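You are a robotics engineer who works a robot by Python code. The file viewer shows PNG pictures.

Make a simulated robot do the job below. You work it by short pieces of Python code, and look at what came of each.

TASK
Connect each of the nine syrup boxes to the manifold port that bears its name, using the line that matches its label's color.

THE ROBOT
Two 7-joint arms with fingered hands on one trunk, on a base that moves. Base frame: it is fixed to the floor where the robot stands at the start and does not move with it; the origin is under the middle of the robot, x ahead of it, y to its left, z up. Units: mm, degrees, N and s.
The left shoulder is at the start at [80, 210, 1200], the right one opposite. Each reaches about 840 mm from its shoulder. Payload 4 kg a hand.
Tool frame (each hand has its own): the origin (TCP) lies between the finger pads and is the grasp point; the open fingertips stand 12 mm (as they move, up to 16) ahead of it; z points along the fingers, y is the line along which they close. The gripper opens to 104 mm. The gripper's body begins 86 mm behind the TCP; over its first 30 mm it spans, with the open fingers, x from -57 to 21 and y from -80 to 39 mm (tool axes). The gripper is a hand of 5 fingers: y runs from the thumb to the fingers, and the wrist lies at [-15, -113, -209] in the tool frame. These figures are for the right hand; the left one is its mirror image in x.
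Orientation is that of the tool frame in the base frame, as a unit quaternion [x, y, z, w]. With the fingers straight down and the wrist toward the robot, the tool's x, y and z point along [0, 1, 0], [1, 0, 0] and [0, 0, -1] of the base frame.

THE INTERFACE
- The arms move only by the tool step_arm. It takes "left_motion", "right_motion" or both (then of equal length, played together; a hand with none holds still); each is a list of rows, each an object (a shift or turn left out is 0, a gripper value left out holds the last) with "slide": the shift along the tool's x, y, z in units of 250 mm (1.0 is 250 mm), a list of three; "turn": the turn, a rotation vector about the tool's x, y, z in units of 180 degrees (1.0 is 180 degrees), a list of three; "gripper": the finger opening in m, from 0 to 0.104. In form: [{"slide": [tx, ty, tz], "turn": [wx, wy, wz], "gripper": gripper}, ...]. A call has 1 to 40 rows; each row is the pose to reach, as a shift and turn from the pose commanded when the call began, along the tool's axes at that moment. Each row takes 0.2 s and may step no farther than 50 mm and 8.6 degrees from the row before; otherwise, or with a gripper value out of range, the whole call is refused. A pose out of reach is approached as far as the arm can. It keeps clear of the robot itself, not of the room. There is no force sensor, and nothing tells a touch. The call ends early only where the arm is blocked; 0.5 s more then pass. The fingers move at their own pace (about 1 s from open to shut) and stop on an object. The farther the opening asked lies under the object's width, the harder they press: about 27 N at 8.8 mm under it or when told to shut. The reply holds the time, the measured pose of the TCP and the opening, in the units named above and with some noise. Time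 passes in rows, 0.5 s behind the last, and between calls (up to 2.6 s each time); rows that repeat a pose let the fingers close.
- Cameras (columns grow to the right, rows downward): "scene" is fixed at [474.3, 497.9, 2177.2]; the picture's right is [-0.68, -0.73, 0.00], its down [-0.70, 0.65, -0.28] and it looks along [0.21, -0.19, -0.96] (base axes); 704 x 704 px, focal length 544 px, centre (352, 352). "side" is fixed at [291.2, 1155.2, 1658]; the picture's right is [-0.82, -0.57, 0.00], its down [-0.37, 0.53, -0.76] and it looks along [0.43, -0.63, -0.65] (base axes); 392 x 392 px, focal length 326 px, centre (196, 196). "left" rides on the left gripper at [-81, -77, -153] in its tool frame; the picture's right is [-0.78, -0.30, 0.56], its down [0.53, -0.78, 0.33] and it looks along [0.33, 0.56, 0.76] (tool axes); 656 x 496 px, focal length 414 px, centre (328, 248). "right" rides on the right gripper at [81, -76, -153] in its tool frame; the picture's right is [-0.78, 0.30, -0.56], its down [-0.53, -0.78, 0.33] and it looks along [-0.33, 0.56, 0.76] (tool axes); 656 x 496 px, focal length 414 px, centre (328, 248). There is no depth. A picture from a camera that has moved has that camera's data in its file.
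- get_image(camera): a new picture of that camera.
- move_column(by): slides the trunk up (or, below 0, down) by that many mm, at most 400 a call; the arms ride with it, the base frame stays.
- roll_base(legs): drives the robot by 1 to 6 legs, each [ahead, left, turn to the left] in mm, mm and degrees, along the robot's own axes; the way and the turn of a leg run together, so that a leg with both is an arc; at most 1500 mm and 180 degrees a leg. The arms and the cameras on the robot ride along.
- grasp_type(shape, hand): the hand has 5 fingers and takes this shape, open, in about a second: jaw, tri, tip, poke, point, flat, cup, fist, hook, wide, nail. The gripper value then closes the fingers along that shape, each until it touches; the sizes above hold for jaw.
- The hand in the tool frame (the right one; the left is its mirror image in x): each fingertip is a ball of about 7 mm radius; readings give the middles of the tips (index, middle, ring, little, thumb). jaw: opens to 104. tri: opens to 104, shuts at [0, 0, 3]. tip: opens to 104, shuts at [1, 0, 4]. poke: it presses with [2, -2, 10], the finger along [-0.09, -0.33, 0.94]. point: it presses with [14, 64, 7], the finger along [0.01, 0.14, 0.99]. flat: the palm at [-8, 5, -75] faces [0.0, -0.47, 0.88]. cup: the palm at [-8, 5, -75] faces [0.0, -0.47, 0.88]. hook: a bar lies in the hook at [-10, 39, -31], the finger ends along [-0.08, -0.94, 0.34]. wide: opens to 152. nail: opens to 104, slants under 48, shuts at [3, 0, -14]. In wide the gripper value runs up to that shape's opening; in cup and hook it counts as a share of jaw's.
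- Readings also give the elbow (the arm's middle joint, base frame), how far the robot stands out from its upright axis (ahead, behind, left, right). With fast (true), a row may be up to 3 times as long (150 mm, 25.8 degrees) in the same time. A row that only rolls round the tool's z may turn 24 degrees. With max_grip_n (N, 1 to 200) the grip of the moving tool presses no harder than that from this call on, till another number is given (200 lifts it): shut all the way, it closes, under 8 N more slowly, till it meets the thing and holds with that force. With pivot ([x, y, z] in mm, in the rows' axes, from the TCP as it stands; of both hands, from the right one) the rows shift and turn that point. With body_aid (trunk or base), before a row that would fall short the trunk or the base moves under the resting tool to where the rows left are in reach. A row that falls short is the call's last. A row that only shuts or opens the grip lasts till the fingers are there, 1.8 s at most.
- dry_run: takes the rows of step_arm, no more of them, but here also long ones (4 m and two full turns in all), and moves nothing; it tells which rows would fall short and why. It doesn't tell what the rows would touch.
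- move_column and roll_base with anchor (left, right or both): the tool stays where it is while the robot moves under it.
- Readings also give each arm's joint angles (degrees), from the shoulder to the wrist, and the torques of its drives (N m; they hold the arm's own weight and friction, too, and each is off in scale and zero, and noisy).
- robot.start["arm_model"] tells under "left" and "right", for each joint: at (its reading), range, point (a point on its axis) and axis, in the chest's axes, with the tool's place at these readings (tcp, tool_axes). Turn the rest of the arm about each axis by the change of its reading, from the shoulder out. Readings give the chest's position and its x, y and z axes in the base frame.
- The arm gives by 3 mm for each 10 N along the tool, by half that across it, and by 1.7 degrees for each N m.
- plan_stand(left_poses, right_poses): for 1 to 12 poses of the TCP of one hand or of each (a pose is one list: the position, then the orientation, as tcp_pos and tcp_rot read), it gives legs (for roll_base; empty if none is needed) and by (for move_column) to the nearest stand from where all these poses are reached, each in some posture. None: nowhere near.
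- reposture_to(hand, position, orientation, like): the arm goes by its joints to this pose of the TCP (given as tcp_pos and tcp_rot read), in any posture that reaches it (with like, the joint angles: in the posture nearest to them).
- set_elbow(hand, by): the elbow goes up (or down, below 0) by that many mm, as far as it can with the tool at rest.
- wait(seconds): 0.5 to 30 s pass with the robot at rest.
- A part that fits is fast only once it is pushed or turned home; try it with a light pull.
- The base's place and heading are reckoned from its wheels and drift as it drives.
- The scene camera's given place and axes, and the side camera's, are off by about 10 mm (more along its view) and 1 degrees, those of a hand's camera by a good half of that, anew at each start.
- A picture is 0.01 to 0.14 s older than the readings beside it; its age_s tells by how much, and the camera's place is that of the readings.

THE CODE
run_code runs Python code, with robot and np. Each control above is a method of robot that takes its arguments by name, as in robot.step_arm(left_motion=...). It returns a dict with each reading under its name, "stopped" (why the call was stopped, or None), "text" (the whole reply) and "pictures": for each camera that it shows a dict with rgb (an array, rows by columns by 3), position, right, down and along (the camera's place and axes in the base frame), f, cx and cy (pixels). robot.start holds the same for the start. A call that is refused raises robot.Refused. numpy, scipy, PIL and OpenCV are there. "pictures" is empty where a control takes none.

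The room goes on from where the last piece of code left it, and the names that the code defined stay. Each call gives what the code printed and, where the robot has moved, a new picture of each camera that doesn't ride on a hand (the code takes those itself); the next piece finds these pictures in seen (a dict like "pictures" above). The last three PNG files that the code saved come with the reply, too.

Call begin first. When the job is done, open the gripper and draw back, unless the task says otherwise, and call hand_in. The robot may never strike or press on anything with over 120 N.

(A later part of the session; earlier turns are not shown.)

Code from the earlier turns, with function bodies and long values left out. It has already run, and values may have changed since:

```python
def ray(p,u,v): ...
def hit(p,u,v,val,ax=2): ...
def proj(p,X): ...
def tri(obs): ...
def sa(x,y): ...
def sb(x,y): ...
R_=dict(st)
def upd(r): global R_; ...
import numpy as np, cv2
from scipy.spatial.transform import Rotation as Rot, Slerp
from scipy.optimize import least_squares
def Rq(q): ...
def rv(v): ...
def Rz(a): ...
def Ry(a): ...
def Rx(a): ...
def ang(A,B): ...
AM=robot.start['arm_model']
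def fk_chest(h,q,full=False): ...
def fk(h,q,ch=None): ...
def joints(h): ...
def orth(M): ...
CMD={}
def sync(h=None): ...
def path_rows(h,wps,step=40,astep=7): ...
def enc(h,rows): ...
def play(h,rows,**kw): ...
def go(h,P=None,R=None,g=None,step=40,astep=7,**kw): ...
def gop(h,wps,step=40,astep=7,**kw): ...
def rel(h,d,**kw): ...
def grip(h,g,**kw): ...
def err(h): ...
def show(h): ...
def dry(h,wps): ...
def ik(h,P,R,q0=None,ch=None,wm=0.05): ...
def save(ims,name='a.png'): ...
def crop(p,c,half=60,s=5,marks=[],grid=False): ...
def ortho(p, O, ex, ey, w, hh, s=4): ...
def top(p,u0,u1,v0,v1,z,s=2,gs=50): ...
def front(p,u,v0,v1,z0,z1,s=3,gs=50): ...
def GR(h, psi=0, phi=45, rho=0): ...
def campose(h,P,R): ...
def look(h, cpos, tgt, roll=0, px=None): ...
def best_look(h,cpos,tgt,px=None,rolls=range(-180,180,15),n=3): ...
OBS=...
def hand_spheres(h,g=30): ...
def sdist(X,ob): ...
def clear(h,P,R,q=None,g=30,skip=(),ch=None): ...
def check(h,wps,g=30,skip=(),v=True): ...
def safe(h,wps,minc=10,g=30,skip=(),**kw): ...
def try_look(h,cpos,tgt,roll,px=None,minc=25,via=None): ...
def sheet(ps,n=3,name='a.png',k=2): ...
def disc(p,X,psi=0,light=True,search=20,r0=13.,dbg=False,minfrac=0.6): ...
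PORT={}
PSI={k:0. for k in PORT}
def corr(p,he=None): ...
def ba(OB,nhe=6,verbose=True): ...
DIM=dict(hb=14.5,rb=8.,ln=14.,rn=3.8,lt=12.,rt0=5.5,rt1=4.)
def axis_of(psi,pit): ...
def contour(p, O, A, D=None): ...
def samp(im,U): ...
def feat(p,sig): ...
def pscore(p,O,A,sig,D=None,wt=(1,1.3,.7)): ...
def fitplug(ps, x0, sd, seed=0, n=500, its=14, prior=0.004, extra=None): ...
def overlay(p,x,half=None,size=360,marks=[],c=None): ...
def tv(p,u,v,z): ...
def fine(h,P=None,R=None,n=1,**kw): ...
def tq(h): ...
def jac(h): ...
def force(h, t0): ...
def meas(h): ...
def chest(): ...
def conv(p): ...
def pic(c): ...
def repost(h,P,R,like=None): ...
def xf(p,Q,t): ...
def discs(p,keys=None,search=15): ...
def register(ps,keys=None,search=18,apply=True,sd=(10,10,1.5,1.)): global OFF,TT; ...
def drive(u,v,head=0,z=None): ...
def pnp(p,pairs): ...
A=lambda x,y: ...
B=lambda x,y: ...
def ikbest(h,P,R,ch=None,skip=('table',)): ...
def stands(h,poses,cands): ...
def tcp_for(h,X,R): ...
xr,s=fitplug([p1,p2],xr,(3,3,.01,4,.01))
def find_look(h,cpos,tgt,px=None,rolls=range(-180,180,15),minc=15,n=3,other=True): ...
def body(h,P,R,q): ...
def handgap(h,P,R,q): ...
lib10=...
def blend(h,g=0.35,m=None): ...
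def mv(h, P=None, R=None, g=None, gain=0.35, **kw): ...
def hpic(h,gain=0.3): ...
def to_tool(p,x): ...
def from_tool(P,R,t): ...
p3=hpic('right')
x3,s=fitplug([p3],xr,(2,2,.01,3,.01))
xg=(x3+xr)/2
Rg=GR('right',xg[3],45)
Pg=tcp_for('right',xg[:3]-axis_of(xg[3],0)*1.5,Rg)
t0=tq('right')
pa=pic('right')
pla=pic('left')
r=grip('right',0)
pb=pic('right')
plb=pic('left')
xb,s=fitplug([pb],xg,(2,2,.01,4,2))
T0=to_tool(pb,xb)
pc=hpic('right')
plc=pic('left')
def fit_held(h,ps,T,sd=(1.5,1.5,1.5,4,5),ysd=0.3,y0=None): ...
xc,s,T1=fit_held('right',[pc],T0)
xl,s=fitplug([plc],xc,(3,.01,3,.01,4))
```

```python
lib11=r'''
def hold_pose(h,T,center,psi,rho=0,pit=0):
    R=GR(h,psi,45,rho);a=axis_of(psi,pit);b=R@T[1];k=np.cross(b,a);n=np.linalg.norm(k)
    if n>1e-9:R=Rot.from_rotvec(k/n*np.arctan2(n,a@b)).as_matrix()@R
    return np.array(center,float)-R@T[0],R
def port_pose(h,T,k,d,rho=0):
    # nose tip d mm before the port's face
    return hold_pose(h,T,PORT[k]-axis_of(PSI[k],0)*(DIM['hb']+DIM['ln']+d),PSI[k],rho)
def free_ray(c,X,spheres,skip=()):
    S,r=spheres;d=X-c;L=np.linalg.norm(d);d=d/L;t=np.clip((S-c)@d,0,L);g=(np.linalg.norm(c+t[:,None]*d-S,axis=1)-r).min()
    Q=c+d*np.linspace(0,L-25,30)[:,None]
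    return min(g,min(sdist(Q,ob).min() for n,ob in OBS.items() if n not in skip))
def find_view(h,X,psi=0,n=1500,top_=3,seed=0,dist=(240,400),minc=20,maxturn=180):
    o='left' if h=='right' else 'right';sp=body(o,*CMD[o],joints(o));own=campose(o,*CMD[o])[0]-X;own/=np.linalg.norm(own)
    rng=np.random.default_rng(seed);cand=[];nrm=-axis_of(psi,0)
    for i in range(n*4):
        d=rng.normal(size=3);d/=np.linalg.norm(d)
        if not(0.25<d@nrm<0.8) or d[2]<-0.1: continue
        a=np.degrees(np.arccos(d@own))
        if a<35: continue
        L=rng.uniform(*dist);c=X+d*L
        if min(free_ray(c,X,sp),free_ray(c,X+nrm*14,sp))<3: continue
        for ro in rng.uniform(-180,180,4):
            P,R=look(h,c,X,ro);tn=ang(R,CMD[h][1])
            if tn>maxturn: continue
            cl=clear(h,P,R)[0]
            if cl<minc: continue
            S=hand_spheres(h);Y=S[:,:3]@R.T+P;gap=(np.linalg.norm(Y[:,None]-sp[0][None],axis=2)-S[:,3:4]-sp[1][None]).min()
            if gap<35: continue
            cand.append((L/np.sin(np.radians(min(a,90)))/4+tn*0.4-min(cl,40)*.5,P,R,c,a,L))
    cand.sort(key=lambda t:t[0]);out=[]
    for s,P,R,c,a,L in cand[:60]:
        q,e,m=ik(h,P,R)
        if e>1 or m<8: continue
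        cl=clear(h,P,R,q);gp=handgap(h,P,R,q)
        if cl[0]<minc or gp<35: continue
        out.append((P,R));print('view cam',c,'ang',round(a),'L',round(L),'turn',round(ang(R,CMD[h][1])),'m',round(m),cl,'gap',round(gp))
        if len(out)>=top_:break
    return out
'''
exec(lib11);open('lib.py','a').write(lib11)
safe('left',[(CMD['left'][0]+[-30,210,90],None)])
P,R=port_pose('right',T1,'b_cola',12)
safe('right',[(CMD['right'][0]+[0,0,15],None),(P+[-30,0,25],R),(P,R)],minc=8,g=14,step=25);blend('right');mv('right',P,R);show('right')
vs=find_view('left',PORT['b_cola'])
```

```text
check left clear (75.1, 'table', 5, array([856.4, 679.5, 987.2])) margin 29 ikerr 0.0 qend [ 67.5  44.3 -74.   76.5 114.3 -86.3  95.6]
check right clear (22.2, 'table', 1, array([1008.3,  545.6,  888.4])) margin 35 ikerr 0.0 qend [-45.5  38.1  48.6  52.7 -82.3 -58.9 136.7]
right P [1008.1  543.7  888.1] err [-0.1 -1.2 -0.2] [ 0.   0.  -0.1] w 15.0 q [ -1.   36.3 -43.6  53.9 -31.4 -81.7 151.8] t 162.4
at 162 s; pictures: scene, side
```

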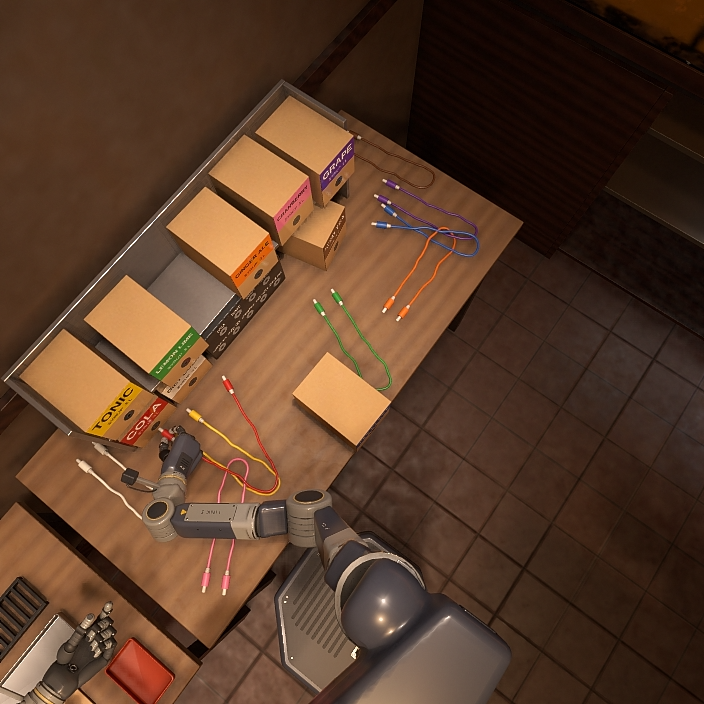

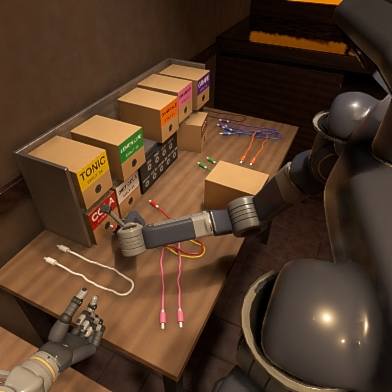

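```python
p=hpic('right');x,s,T2=fit_held('right',[p],T1);print(x,s,T2,np.degrees(np.arctan2(T2[1][2],T2[1][0])),np.degrees(np.arcsin(T2[1][1])))
ds=discs(p);print({k:(d['X']-PORT[k],round(d['r'],1),round(d['frac'],2)) for k,d in ds.items()})
a=axis_of(x[3],x[4]);E=x[:3]+a*(PORT['b_cola'][0]-x[0])/a[0];print('aim',E-PORT['b_cola'])
save([overlay(p,x,half=100,size=496,c=proj(p,x[:3]+a*20),marks=[proj(p,E),(*proj(p,PORT['b_cola']),(0,255,0))]),p['rgb']])
import inspect
src=lib11.replace("Q=c+d*np.linspace(0,L-25,30)","Q=c+d*np.linspace(0,L-45,30)").replace("if a<35: continue","if a<28: continue").replace("dist=(240,400)","dist=(240,480)")
exec(src);lib11=src;open('lib.py','a').write(lib11)
vs=find_view('left',PORT['b_cola'],n=3000)
```

```text
[1013.4  546.4  884.3    0.     0.1] 0.3712556478964379 (array([ 1.1, -0. ,  5.2]), array([ 0.7, -0. ,  0.7])) 44.26693380859888 -1.7986954776016584
{'m_ginger': (array([ 0. ,  4.8, -0.7]), np.float64(13.0), 0.81), 'm_tea': (array([ 0. ,  4.7, -0.9]), np.float64(13.0), 0.73), 'b_cola': (array([ 0. ,  1.8, -2.1]), np.float64(13.8), 1.0), 'b_diet': (array([ 0. ,  2.9, -1. ]), np.float64(13.7), 0.98)}
aim [ 0.   0.8 -0.6]
view cam [958.6 897.3 951.1] ang 52 L 370 turn 16 m 48 (27.3, 'table', 11) gap 55
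view cam [924.5 906.2 940.7] ang 52 L 387 turn 28 m 57 (42.7, 'table', 11) gap 43
at 163 s; pictures: a.png
```

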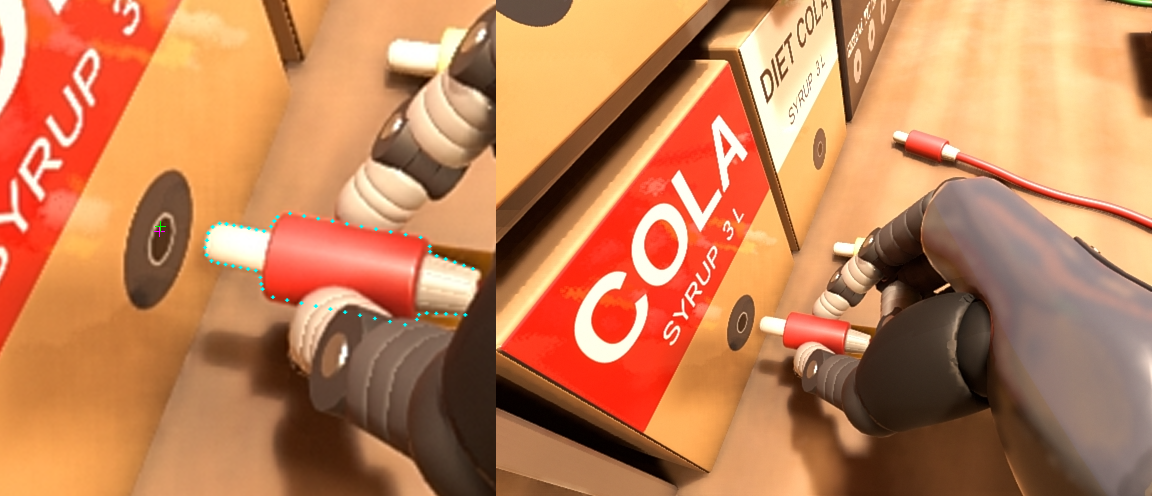

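```python
P,R=vs[1]
safe('left',[(P+[-20,20,40],R),(P,R)],minc=20)
p=hpic('right');pl=pic('left')
d1=discs(p);d2=discs(pl)
for k in d1:
    if k in d2: X,r=tri([(p,*d1[k]['px']),(pl,*d2[k]['px'])]);print(k,X-PORT[k],r)
print({k:(d['X']-PORT[k],round(d['r'],1),round(d['frac'],2)) for k,d in d2.items()})
x,s,T2=fit_held('right',[p],T1);print(x,s)
x2,s=fitplug([p,pl],x,(1.5,2,3,3,4));print(x2,s,to_tool(p,x2))
save([overlay(p,x2,half=100,size=496,c=proj(p,x[:3]+a*20)),overlay(pl,x2,half=50,size=496,c=proj(pl,x[:3]+a*20)),pl['rgb']])
```

```text
check left clear (42.7, 'table', 11, array([930.4, 717.9, 960.2])) margin 33 ikerr 0.0 qend [ 15.3  18.9 -19.8  62.2  88.5 -64.3 101.7]
b_cola [-1.2  2.2  1.2] [1.5, 1.5]
{'b_tonic': (array([ 0. ,  4. , -0.3]), np.float64(13.5), 0.89), 'b_cola': (array([0. , 3.1, 1.8]), np.float64(13.6), 0.86)}
[1012.5  545.1  884.8    0.     0. ] 0.3693109296956939
[1011.3  546.4  887.4    0.4    1.6] 0.2606095379818547 (array([ 2. , -1.3,  2.5]), array([ 0.7, -0. ,  0.7]))
at 164 s; pictures: scene, side, a.png
```

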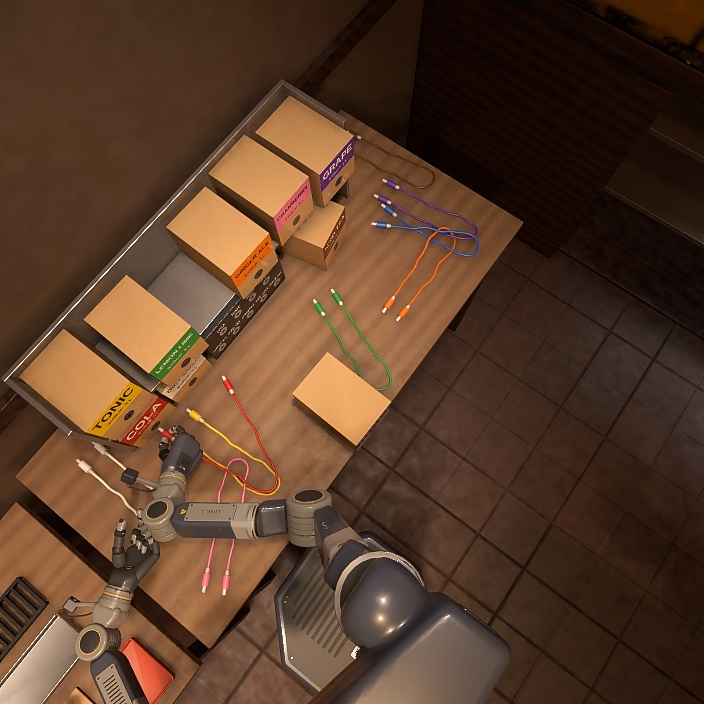

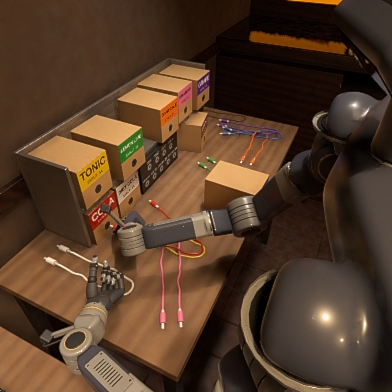

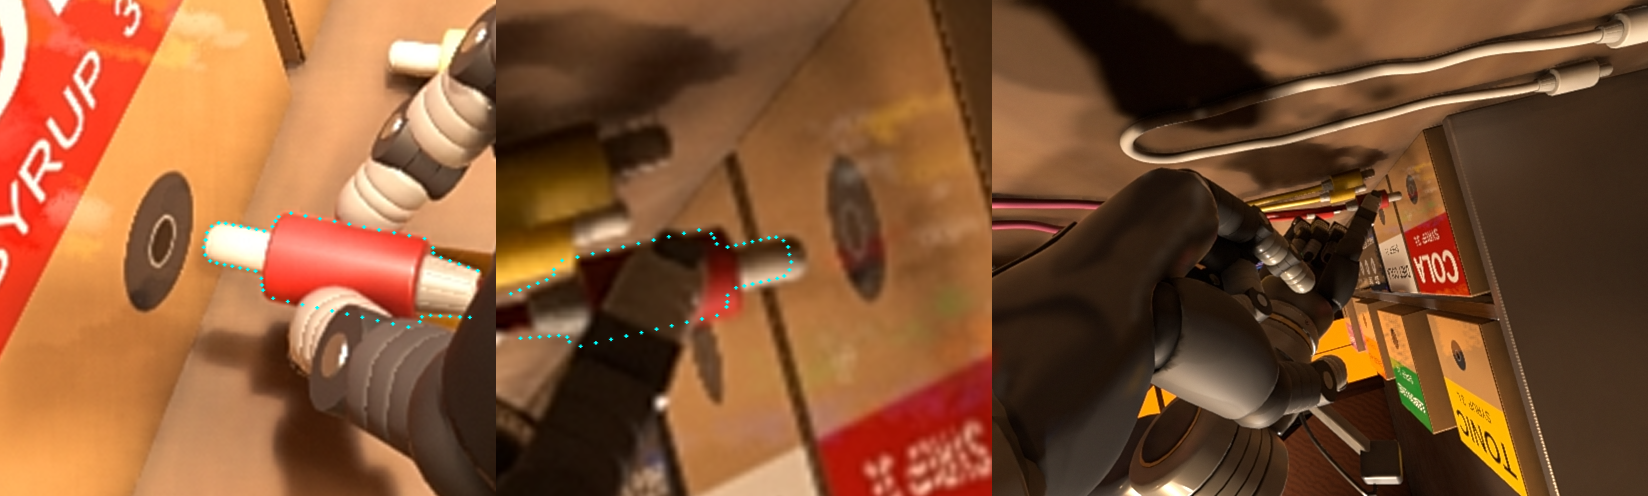

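```python
lib12=r'''
def anchor(p,X,px):
    o,d=ray(p,*px);t=(X-o)-d*((X-o)@d);return xf(p,np.eye(3),t),t
def pdisc(p,k,search=9,minfrac=0.45):
    return disc(p,PORT[k],PSI[k],k[0]=='m',search=search,r0=13.,minfrac=minfrac)
def aim_of(x,k):
    a=axis_of(x[3],x[4]);n=axis_of(PSI[k],0);tip=x[:3]+a*(DIM['hb']+DIM['ln']);e=Rz(-PSI[k])@(tip-PORT[k])
    return e,x[3]-PSI[k],x[4]
def measure(h,k,T,other=False,name='a.png',free=False):
    p=hpic(h);d=pdisc(p,k)
    if d is None: save([p],name);raise RuntimeError('port not seen')
    q,t=anchor(p,PORT[k],d['px']);x,s,T2=fit_held(h,[q],T);e=aim_of(x,k)
    print('own: shift',t,'tip-port',e[0],'yaw %.1f pitch %.1f score %.2f'%(e[1],e[2],s),'T',T2[0],'frac %.2f'%d['frac'])
    ims=[];res=dict(x=x,T=T2,e=e[0],t=t,p=q,s=s)
    a=axis_of(PSI[k],0)
    if other:
        o='left' if h=='right' else 'right';po=pic(o);do=pdisc(po,k)
        if do is None: print('other camera: port not seen');ims=[po['rgb']]
        else:
            qo,to=anchor(po,PORT[k],do['px']);x2,s2=fitplug([q,qo],x,(1.5,2,3,2,3));e2=aim_of(x2,k)
            print('two: shift',to,'tip-port',e2[0],'yaw %.1f pitch %.1f score %.2f'%(e2[1],e2[2],s2),'T',to_tool(q,x2)[0]);res.update(x2=x2,e2=e2[0],T2=to_tool(q,x2))
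            ims=[overlay(qo,x2,size=400,c=proj(qo,x[:3]+a*20),marks=[do['px']])]
    save([overlay(q,x,size=400,c=proj(q,x[:3]+a*20),marks=[d['px']])]+ims,name)
    return res
'''
exec(lib12);open('lib.py','a').write(lib12)
m=measure('right','b_cola',T2,True)
mv('right',CMD['right'][0]+np.array([-5,0,0])-m['e2'],step=5)
m=measure('right','b_cola',m['T'],True,'c.png')
```

```text
own: shift [ 1.5 -1.   1.2] tip-port [-10.   -1.6   0.9] yaw 0.0 pitch 0.0 score 0.37 T [1.1 0.1 5.4] frac 1.00
two: shift [-1.  -0.1 -1.4] tip-port [-10.2  -1.2   1.9] yaw 0.4 pitch 1.2 score 0.30 T [ 1.2 -0.1  4.9]
own: shift [ 0.8 -2.5  1.6] tip-port [-5.  -1.  -0.6] yaw 0.1 pitch 0.2 score 0.36 T [1.  0.2 5.6] frac 0.93
two: shift [-1.1 -0.2 -1.4] tip-port [-5.8  0.2  1.9] yaw 0.5 pitch 1.3 score 0.30 T [ 1.8 -0.8  3.6]
at 165 s; pictures: scene, side, a.png, c.png
```

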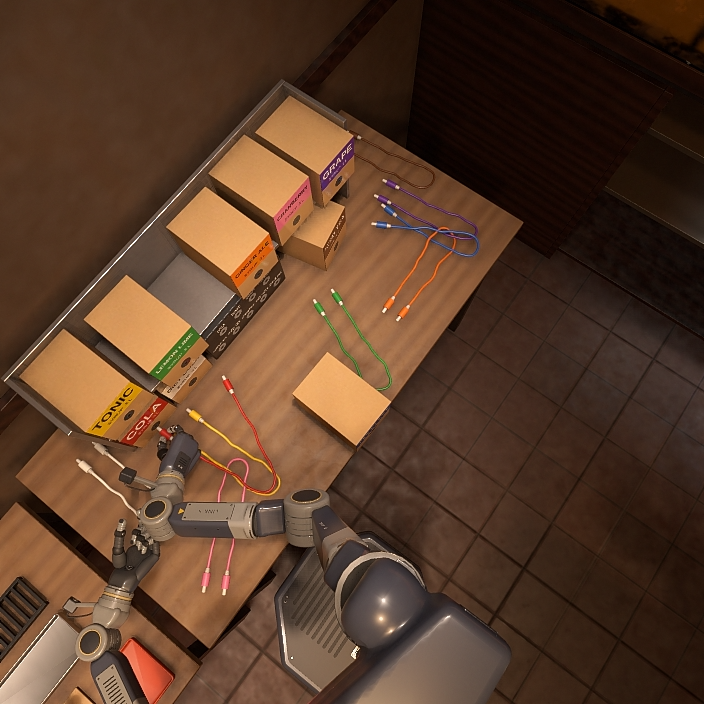

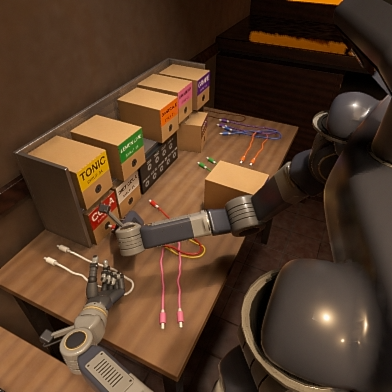

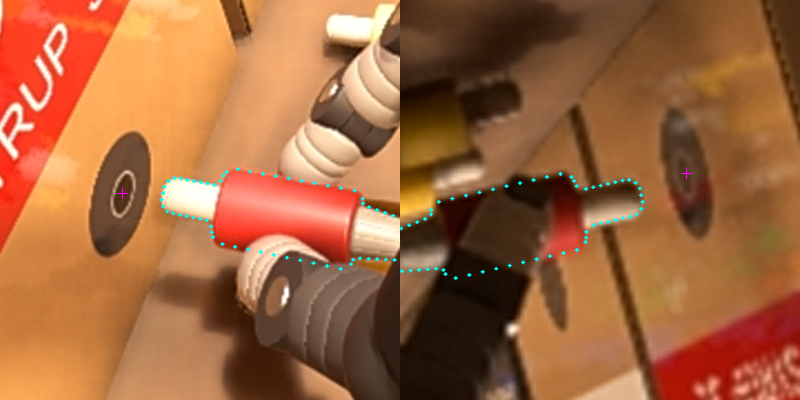

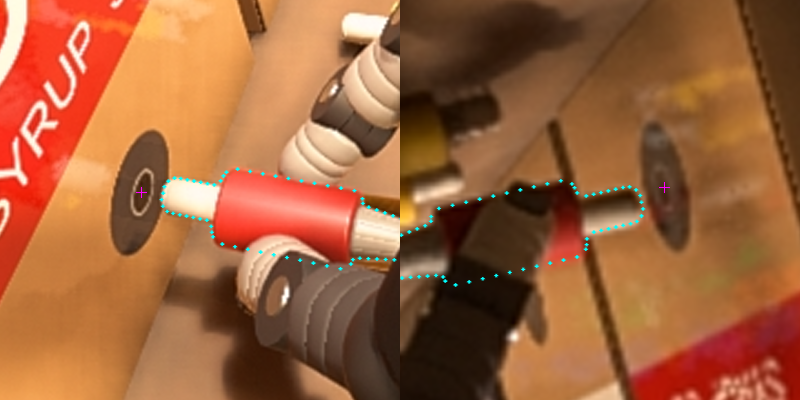

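```python
go('right',CMD['right'][0]+[2,0,-1.8],step=5)
m=measure('right','b_cola',m['T'],True,'c.png')
e=m['e2']
if np.hypot(e[1],e[2])<1.5:
    t0=tq('right');P0=CMD['right'][0].copy();ims=[]
    for d in(4,8,12,16):
        go('right',P0+[d-e[0],0,0],step=3);print(d,err('right'),force('right',t0),R_['right_gripper_width'])
        p=pic('right');ims.append(crop(p,(270,325),70,2))
        if force('right',t0)[0]>15:break
    save(ims,'a.png')
```

```text
own: shift [ 1.8 -0.   0.9] tip-port [-2.9 -0.1 -1. ] yaw 0.3 pitch 0.3 score 0.37 T [1.  0.3 5.7] frac 0.90
two: shift [-1.  -0.1 -1.3] tip-port [-3.3  0.5  0.5] yaw 0.7 pitch 1.4 score 0.30 T [ 1.4 -0.2  4.8]
4 (array([ 1. , -0.3,  1.5]), array([ 0. ,  0. , -0.2])) [ 1.   0.2 -0.2] 14.9
8 (array([-1. ,  0.6,  0.6]), array([ 0.1, -0. , -0.3])) [ 4.6  1.7 -0.3] 14.8
12 (array([-1.9, -0.6,  0.1]), array([-0. ,  0. , -0.1])) [ 8.8 -0.4 -2.1] 14.0
16 (array([-3.6,  0.1,  0.7]), array([ 0. ,  0.1, -0.2])) [12.2 -0.  -2.2] 13.0
at 169 s; pictures: scene, side, c.png, a.png
```

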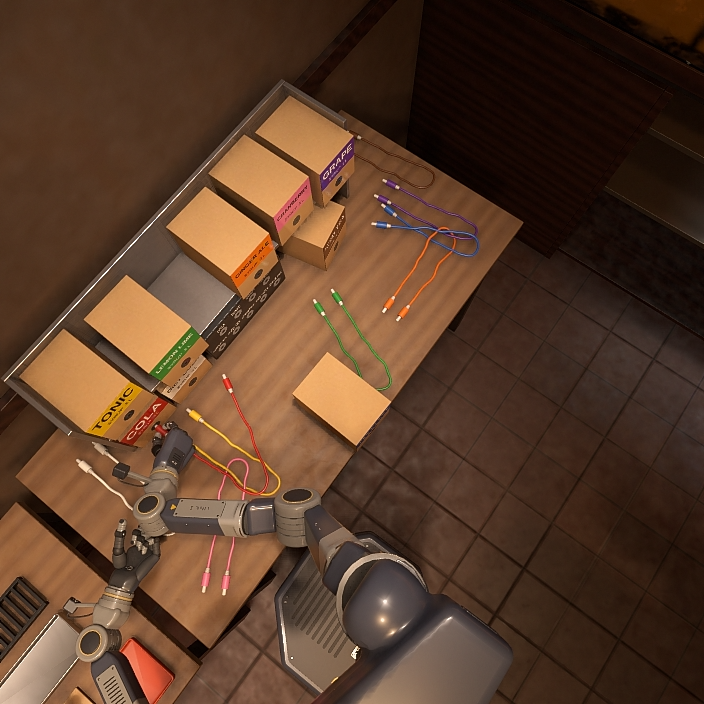

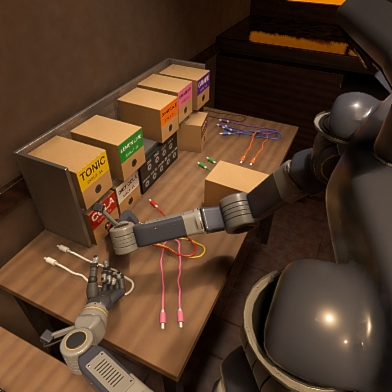

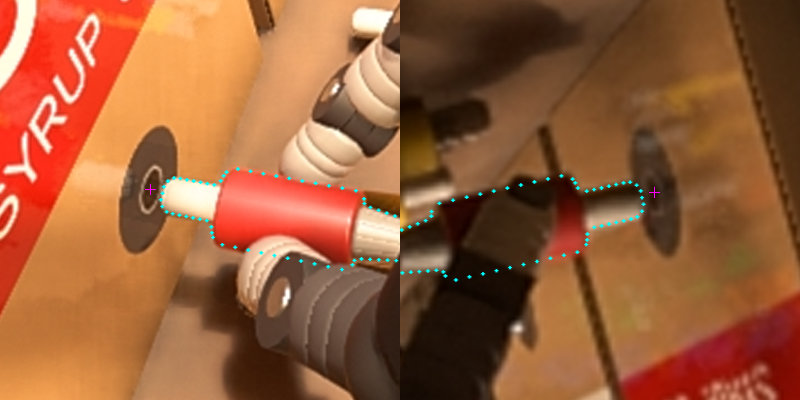

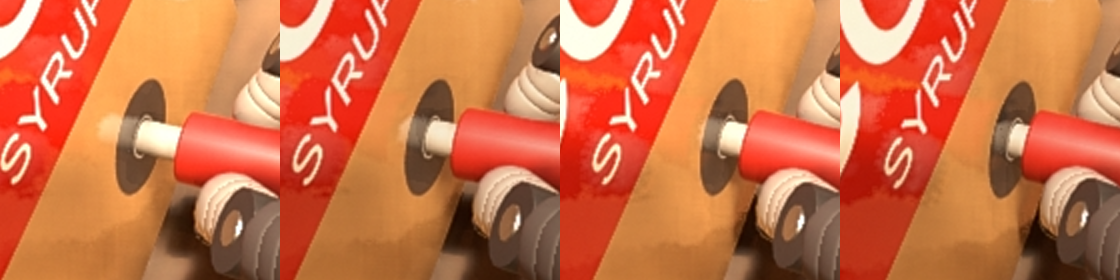

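```python
ims=[]
for d in(19,22,25,28):
    go('right',P0+[d-e[0],0,0],step=3);F=force('right',t0);print(d,err('right'),F,R_['right_gripper_width'],meas('right')[0])
    p=pic('right');ims.append(crop(p,(285,325),60,3))
    if F[0]>22:break
pl=pic('left')
save(ims,'a.png');save([crop(pl,proj(pl,PORT['b_cola']),40,5)],'c.png')
print({k:(d['X']-PORT[k]) for k,d in discs(p).items()})
```

```text
19 (array([-4. ,  1.1,  0.7]), array([ 0.1,  0.1, -0.3])) [15.   0.3 -3.4] 13.0 [1033.5  547.4  886. ]
22 (array([-4.7, -0.3,  0.9]), array([-0. ,  0.2, -0.3])) [13.9 -0.5 -3.3] 13.0 [1035.8  546.   886.2]
25 (array([-7.3, -0.4,  0.9]), array([-0. ,  0.2, -0.3])) [19.9  0.3 -5.7] 13.0 [1036.2  545.9  886.2]
28 (array([-9.2,  0.1,  2.9]), array([ 0. ,  0.2, -0.4])) [24.1 -0.5 -6.1] 13.0 [1037.3  546.4  888.2]
{'b_cola': array([ 0. ,  1. , -1.9]), 'b_diet': array([0. , 3.2, 0.3])}
at 172 s; pictures: scene, side, a.png, c.png
```

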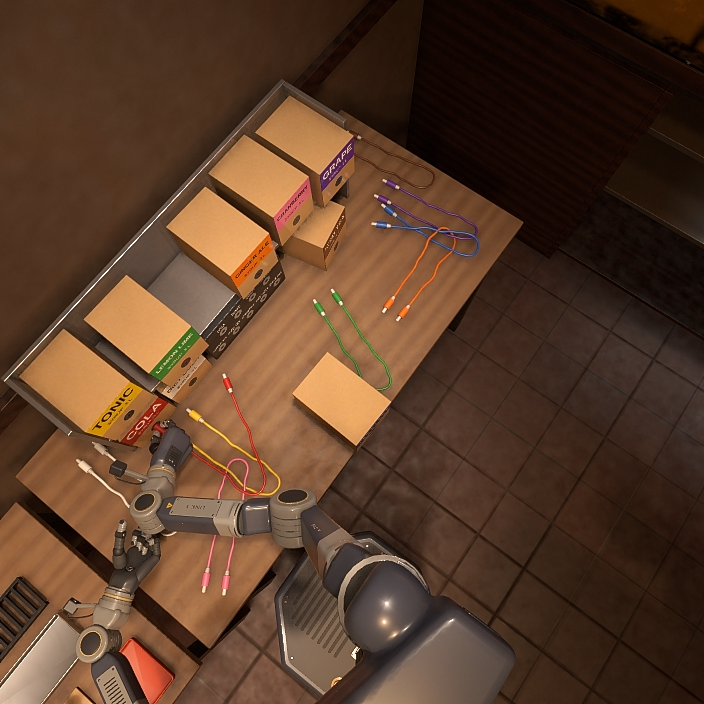

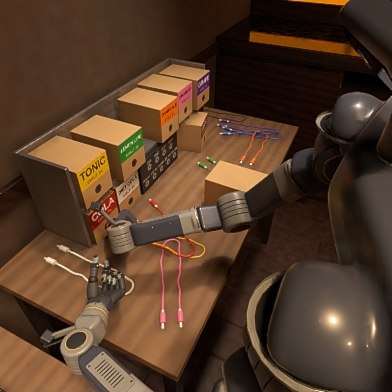

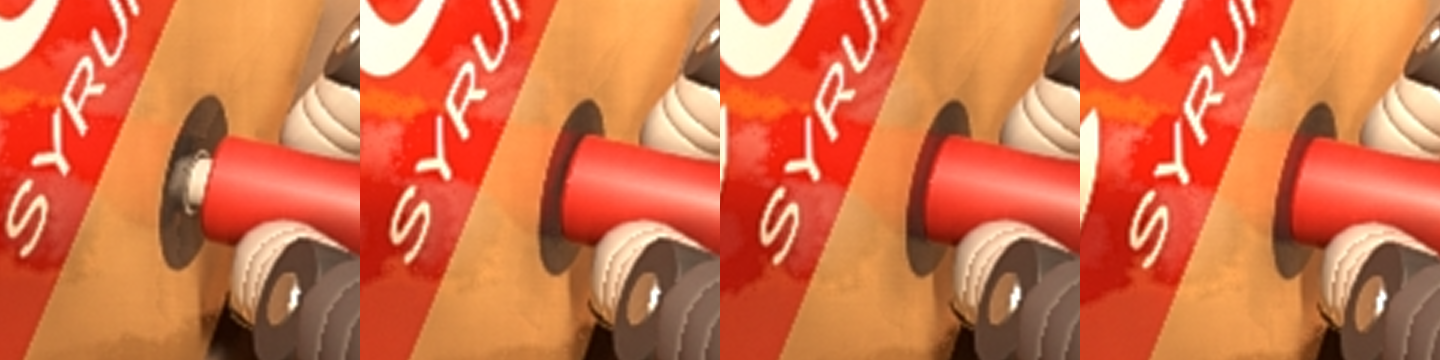

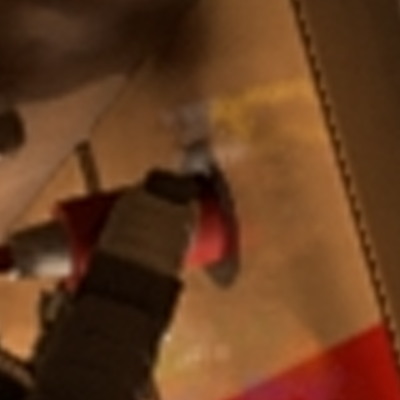

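```python
ims=[]
for d in(20,15,12.5):
    go('right',P0+[d-e[0],0,0],step=3);F=force('right',t0);print(d,err('right'),F,R_['right_gripper_width'],meas('right')[0])
    p=pic('right');ims.append(crop(p,(285,325),60,3))
go('right',P0+[15-e[0],0,0],step=3)
grip('right',34)
R=CMD['right'][1];go('right',CMD['right'][0]-R[:,2]*45+[0,0,10],step=15);blend('right')
p=pic('right');ims.append(crop(p,proj(p,PORT['b_cola']+[-15,0,0]),60,3))
save(ims,'a.png')
```

```text
20 (array([-1.8, -0.9,  1.2]), array([ 0.2, -0. , -0.3])) [10.5 -1.1 -4.4] 13.0 [1036.7  545.4  886.5]
15 (array([ 3. , -0.2,  2.7]), array([ 0.2, -0.1, -0.1])) [ 0.6  0.4 -2.7] 13.0 [1036.5  546.1  888. ]
12.5 (array([3.9, 0.1, 0.9]), array([ 0.1, -0.2,  0.1])) [-5.7 -0.1 -1.1] 12.9 [1034.8  546.4  886.2]
at 177 s; pictures: scene, side, a.png
```

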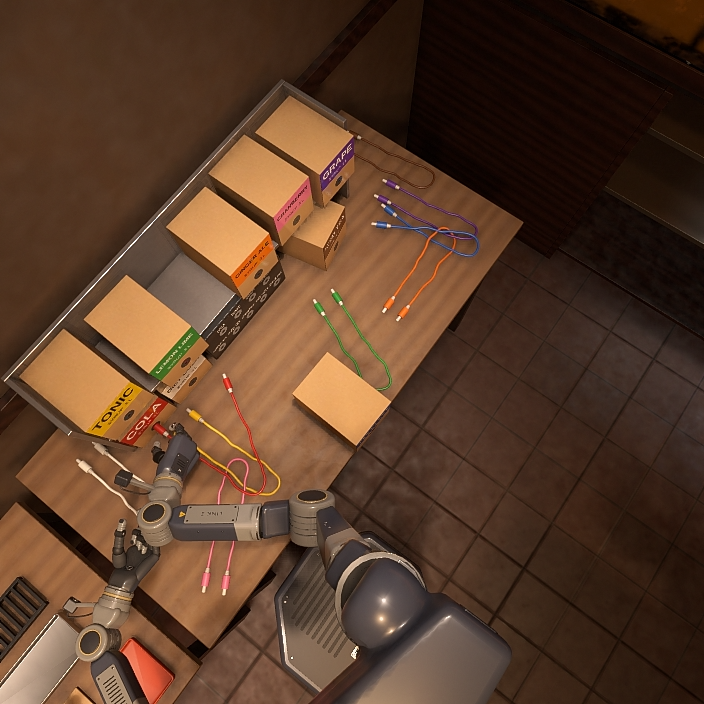

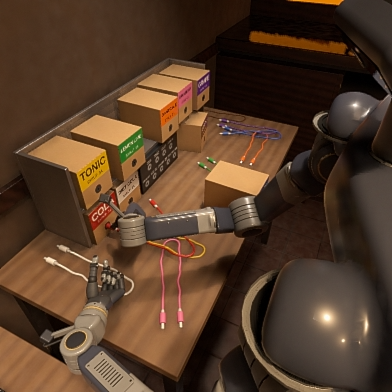

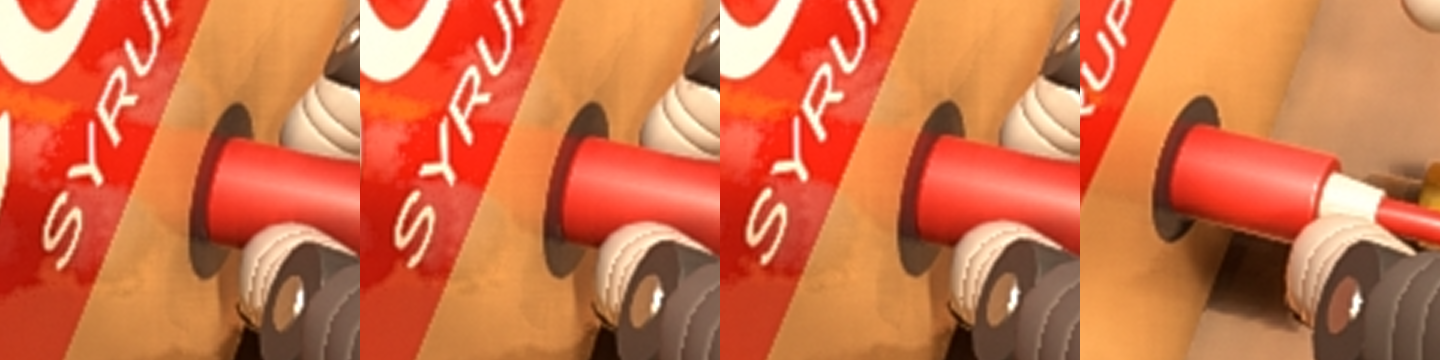

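```python
DONE=['b_cola']
safe('left',[(CMD['left'][0]+[-60,150,130],None)])
safe('right',[(CMD['right'][0]+[-50,0,60],None),((850,480,1060),None)],minc=8,g=34)
p=pic('right');sc=pic('scene')
def over(u0=620,u1=1180,v0=-480,v1=860,s=1.0,name='a.png'): save([top(pic('scene'),u0,u1,v0,v1,858,s=s,gs=50)],name)
save([top(sc,620,1180,150,860,858,s=1.2,gs=50),p['rgb']])
```

```text
check left clear (64.4, 'table', 11, array([920.4, 742.9, 981.8])) margin 32 ikerr 0.0 qend [ 66.3  24.8 -52.6  88.1  96.5 -82.7 122.2]
check right clear (55.9, 'upL', 0, array([977.2, 547. , 957. ])) margin 28 ikerr 0.0 qend [-70.1  19.6  54.7 114.8 -61.9 -86.9 101.1]
at 180 s; pictures: scene, side, a.png
```

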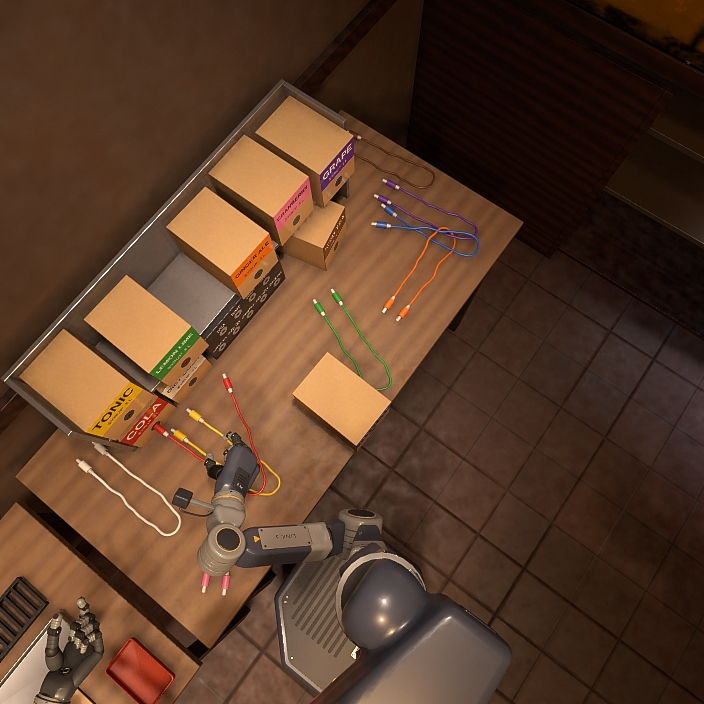

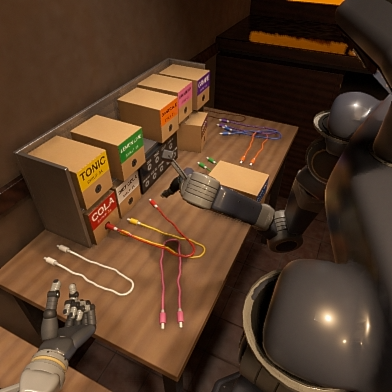

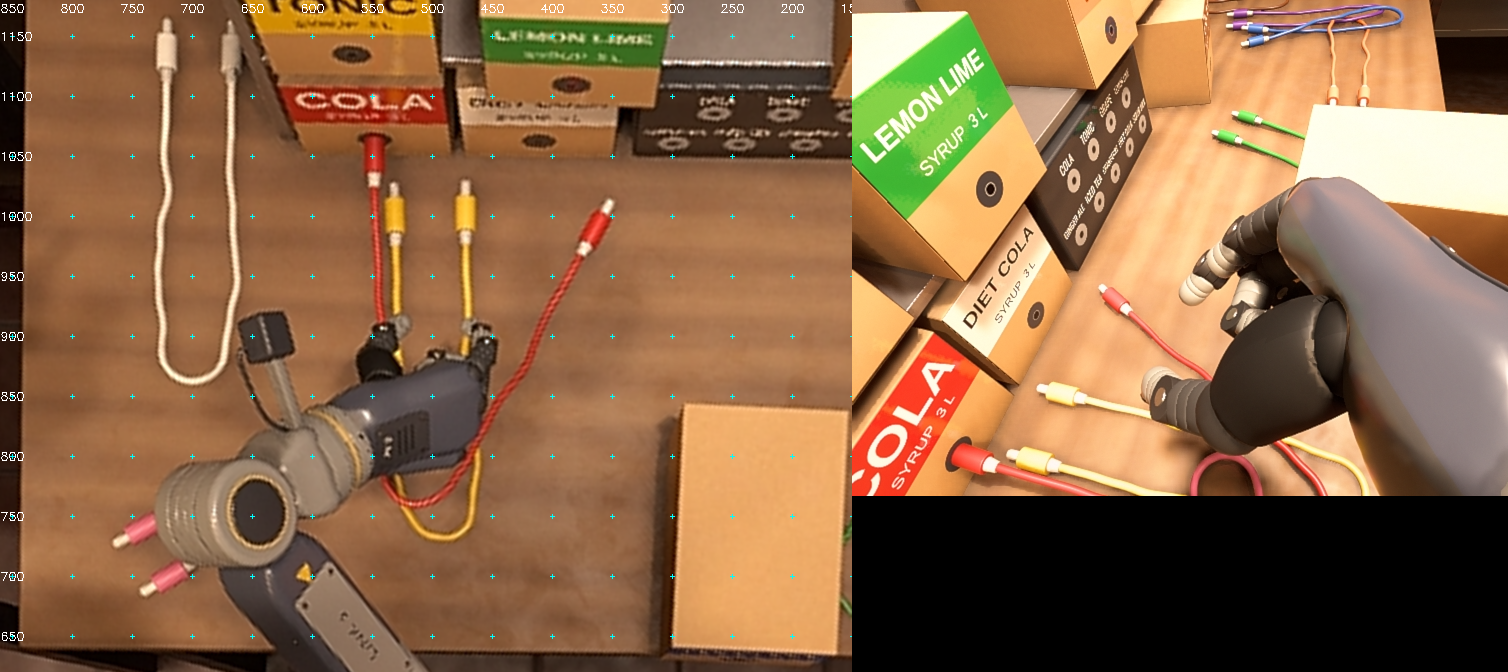

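```python
lib13=r'''
def ik(h,P,R,q0=None,ch=None,wm=0.05):
    rg=np.array(AM[h]['range']);ch=ch or chest()
    q0=np.clip(joints(h) if q0 is None else np.array(q0,float),rg[:,0]+.1,rg[:,1]-.1)
    mid=rg.mean(1);half=(rg[:,1]-rg[:,0])/2
    def f(q):
        p,r,_=fk(h,q,ch)
        return np.r_[p-P,3*np.degrees(Rot.from_matrix(r.T@R).as_rotvec()),wm*20*((q-mid)/half)**7,0.02*(q-q0),0.006*(q[2]+35)]
    s=least_squares(f,q0,bounds=(rg[:,0],rg[:,1]),max_nfev=40)
    e=f(s.x);return s.x,float(np.linalg.norm(e[:6])),float(np.min(np.minimum(s.x-rg[:,0],rg[:,1]-s.x)))
def now_clear(h,g=14,skip=('table',)): return clear(h,*CMD[h],joints(h),g,skip)
HELD={}
def tang(T,h): m=1 if h=='right' else -1;return round(float(np.degrees(np.arctan2(T[1][2],m*T[1][0]))),1),round(float(np.degrees(np.arcsin(T[1][1]))),1)
def hover(h,x0,phi=45,via=[],sd=(5,5,.01,7,.01),g=36,minc=5,rho=0):
    x0=np.array(list(x0)+[0]*(5-len(x0)),float);R=GR(h,x0[3],phi,rho);P=tcp_for(h,x0[:3],R)
    if R_[h+'_shape']!='tip': upd(robot.grasp_type(shape='tip',hand=h))
    if abs(R_[h+'_gripper_width']-g)>4: grip(h,g)
    a=axis_of(x0[3],0)
    safe(h,list(via)+[(P-a*22+[0,0,42],R)],minc=minc,g=g);blend(h,.7)
    p1=hpic(h);x1,s1=fitplug([p1],x0,sd);R=GR(h,x1[3],phi,rho)
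    mv(h,tcp_for(h,x1[:3],R)-a*6+[0,0,20],R,step=15)
    p2=hpic(h);x2,s2=fitplug([p2],x1,(2.5,2.5,sd[2],4,sd[4]))
    print('hover',x1,round(s1,2),x2,round(s2,2),'clear',now_clear(h,g))
    HELD[h]=dict(x=(x1*.35+x2*.65),phi=phi,rho=rho,ok=min(s1,s2)>0.22 and np.linalg.norm((x1-x2)[:2])<3.5 and abs(x1[3]-x2[3])<6,ims=[overlay(p1,x1,size=300),overlay(p2,x2,size=300)],p=p2)
    save(HELD[h]['ims']+[cv2.resize(p2['rgb'],None,fx=.6,fy=.6,interpolation=cv2.INTER_AREA)]);return HELD[h]['ok']
def take(h,lift=30,back=1.5,dz=0):
    H=HELD[h];xg=H['x'];R=GR(h,xg[3],H['phi'],H['rho']);P=tcp_for(h,xg[:3]-axis_of(xg[3],0)*back,R)+[0,0,dz]
    mv(h,P+[0,0,7],R,step=8);t0=tq(h);go(h,P,R,step=4);F=force(h,t0);print('down',err(h)[0],F)
    if F[2]<-8: go(h,P+[0,0,15],R);raise RuntimeError('contact on the way down')
    grip(h,0);w=R_[h+'_gripper_width'];pb=pic(h);xb,s=fitplug([pb],xg,(2,2,.01,4,2));T=to_tool(pb,xb)
    T=(np.array([T[0][0],T[0][1]*.4,T[0][2]]),T[1])
    mv(h,P+[0,0,lift],R,step=10);pc=hpic(h);xc,s,T=fit_held(h,[pc],T)
    print('held w',w,R_[h+'_gripper_width'],'T',T[0],tang(T,h),'score',round(s,2))
    H['T']=T;save(H['ims'][1:]+[overlay(pb,xb,size=300),overlay(pc,xc,size=300),cv2.resize(pc['rgb'],None,fx=.6,fy=.6,interpolation=cv2.INTER_AREA)])
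    return s
def regauge(h):
    p=hpic(h);x,s,T=fit_held(h,[p],HELD[h]['T'],sd=(1.5,1.5,1.5,5,7));print('gauge T',T[0],tang(T,h),'score',round(s,2),'w',R_[h+'_gripper_width'])
    if s>0.2:HELD[h]['T']=T
    return overlay(p,x,size=300),p
def small(p,k=.6): return cv2.resize(p['rgb'],None,fx=k,fy=k,interpolation=cv2.INTER_AREA)
'''
exec(lib13);open('lib.py','a').write(lib13)
hover('right',(695,724,858,120),via=[((760,620,1060),GR('right',70,45)),((705,700,980),GR('right',120,45))])
show('right')
```

```text
check right clear (35.2, 'table', 1, array([707.4, 702.5, 901.4])) margin 10 ikerr 0.0 qend [ 22.7  -8.  -23.6 100.   50.5 -76.5 -18.2]
hover [696.  715.4 858.  120.2   0. ] 0.36 [695.4 715.8 858.  120.8   0. ] 0.41 clear (118.8, 'table2', 0)
right P [700.7 709.4 880. ] err [0.7 0.5 0.5] [ 0.1  0.1 -0.1] w 34.1 q [ 19.2  -9.9 -21.1  97.3  51.  -72.9 -21.4] t 186.0
at 186 s; pictures: scene, side, a.png
```

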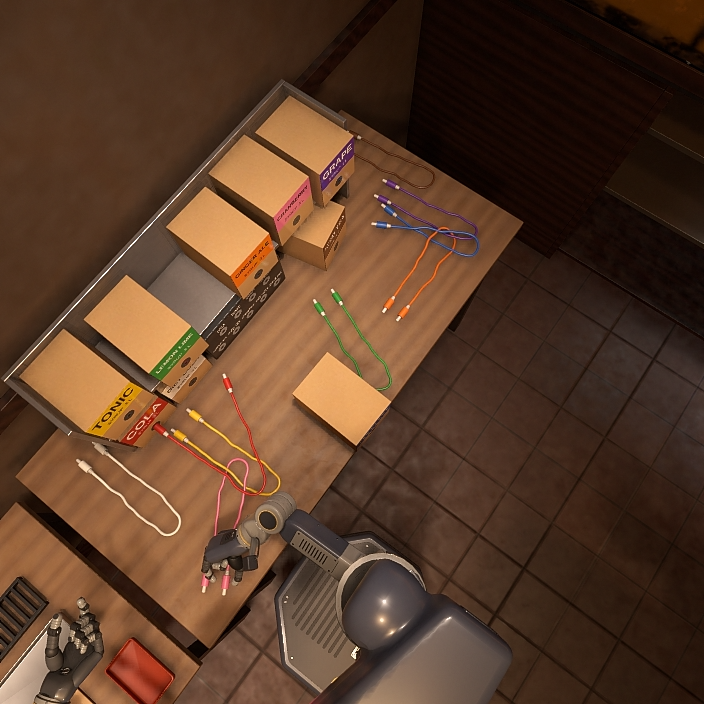

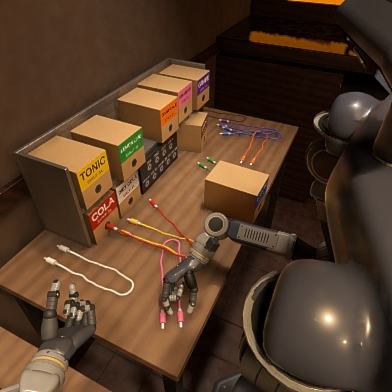

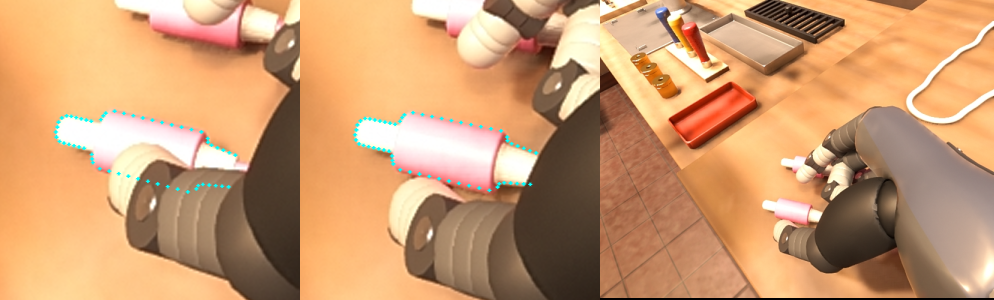

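```python
p=HELD['right']['p']
for px in[(175,103),(140,75),(100,150),(70,110),(180,195)]:print(px,hit(p,*px,855))
print(fk('left',joints('left'))[2][3:6],CMD['left'][0])
take('right',lift=25)
```

```text
(175, 103) [ 766.5 1010.   855. ]
(140, 75) [ 770.7 1099.2  855. ]
(100, 150) [ 685.3 1001.9  855. ]
(70, 110) [ 691.3 1101.   855. ]
(180, 195) [704.6 887.3 855. ]
[[ 459.6 1056.5 1039. ]
 [ 551.5 1056.4 1073.3]
 [ 751.1 1077.3 1109.7]] [ 870.4  867.9 1090.2]
down [-0.3  0.8  1.3] [ 2.  -0.1 -3. ]
held w 20.1 5.9 T [-1.8 -0.2  7.3] (44.8, -7.7) score 0.36
at 190 s; pictures: scene, side, a.png
```

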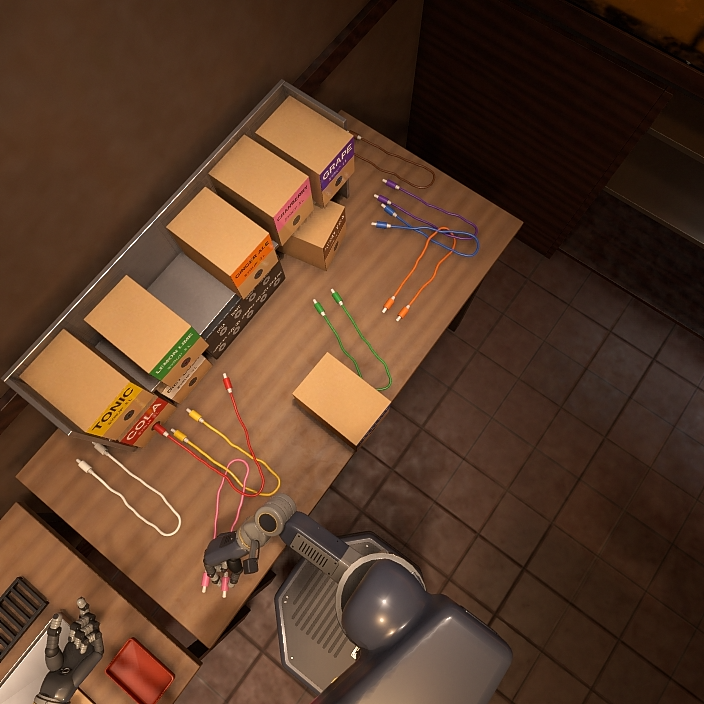

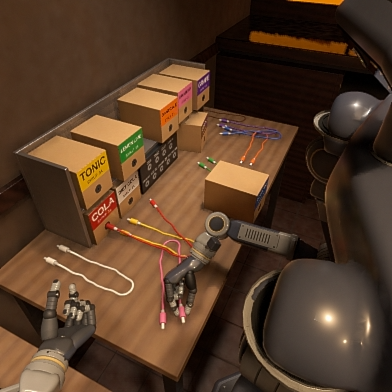

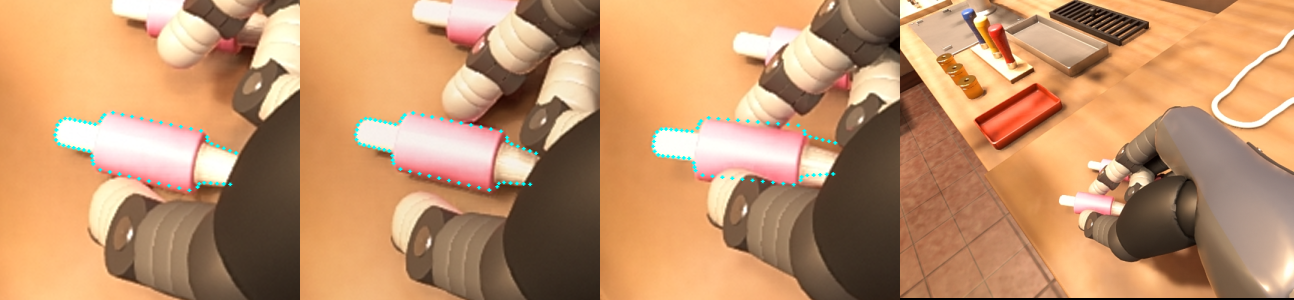

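```python
OBS['bottles']=((740,1060,910),(75,75,65),0);OBS['trays']=((850,1150,865),(220,290,18),0)
print(R_['right_fingertips'])
go('right',CMD['right'][0]+[0,0,-22],step=8);grip('right',36);print(R_['right_fingertips'])
go('right',CMD['right'][0]+[0,0,22],step=8);blend('right')
p=hpic('right');x,s=fitplug([p],HELD['right']['x'],(4,4,.01,8,.01));print(x,s)
ok=hover('right',x)
if ok: take('right',lift=25,dz=1.8);print(R_['right_fingertips'])
```

```text
[[0.5, 8.7, 4.9], [-7.6, -3.1, -53.9], [-25.3, -7.1, -62.2], [-36.2, -6.6, -67.7], [-0.5, -16.0, 3.0]]
[[0.0, 25.4, 3.8], [-8.9, -4.5, -47.7], [-25.1, -5.6, -57.6], [-37.0, -7.9, -62.4], [-0.6, -26.0, 2.4]]
[689.9 713.4 858.  119.4   0. ] 0.390293993829887
check right clear (35.2, 'table', 1, array([702.1, 691.7, 901.4])) margin 37 ikerr 0.0 qend [ 24.3  -9.8 -22.2 101.2  50.5 -78.2 -20.2]
hover [692.5 712.7 858.  118.7   0. ] 0.41 [690.4 712.7 858.  118.7   0. ] 0.4 clear (123.3, 'table2', 0)
down [ 0.5 -0.1  0.6] [-1.4 -1.3  0.5]
held w 9.4 8.6 T [ 0.7 -0.8  6.1] (45.2, -4.0) score 0.37
[[0.9, 10.1, 4.1], [-7.5, -2.1, -58.0], [-24.9, -5.6, -64.8], [-36.6, -6.6, -69.9], [-0.2, -13.7, 1.9]]
at 200 s; pictures: scene, side, a.png
```

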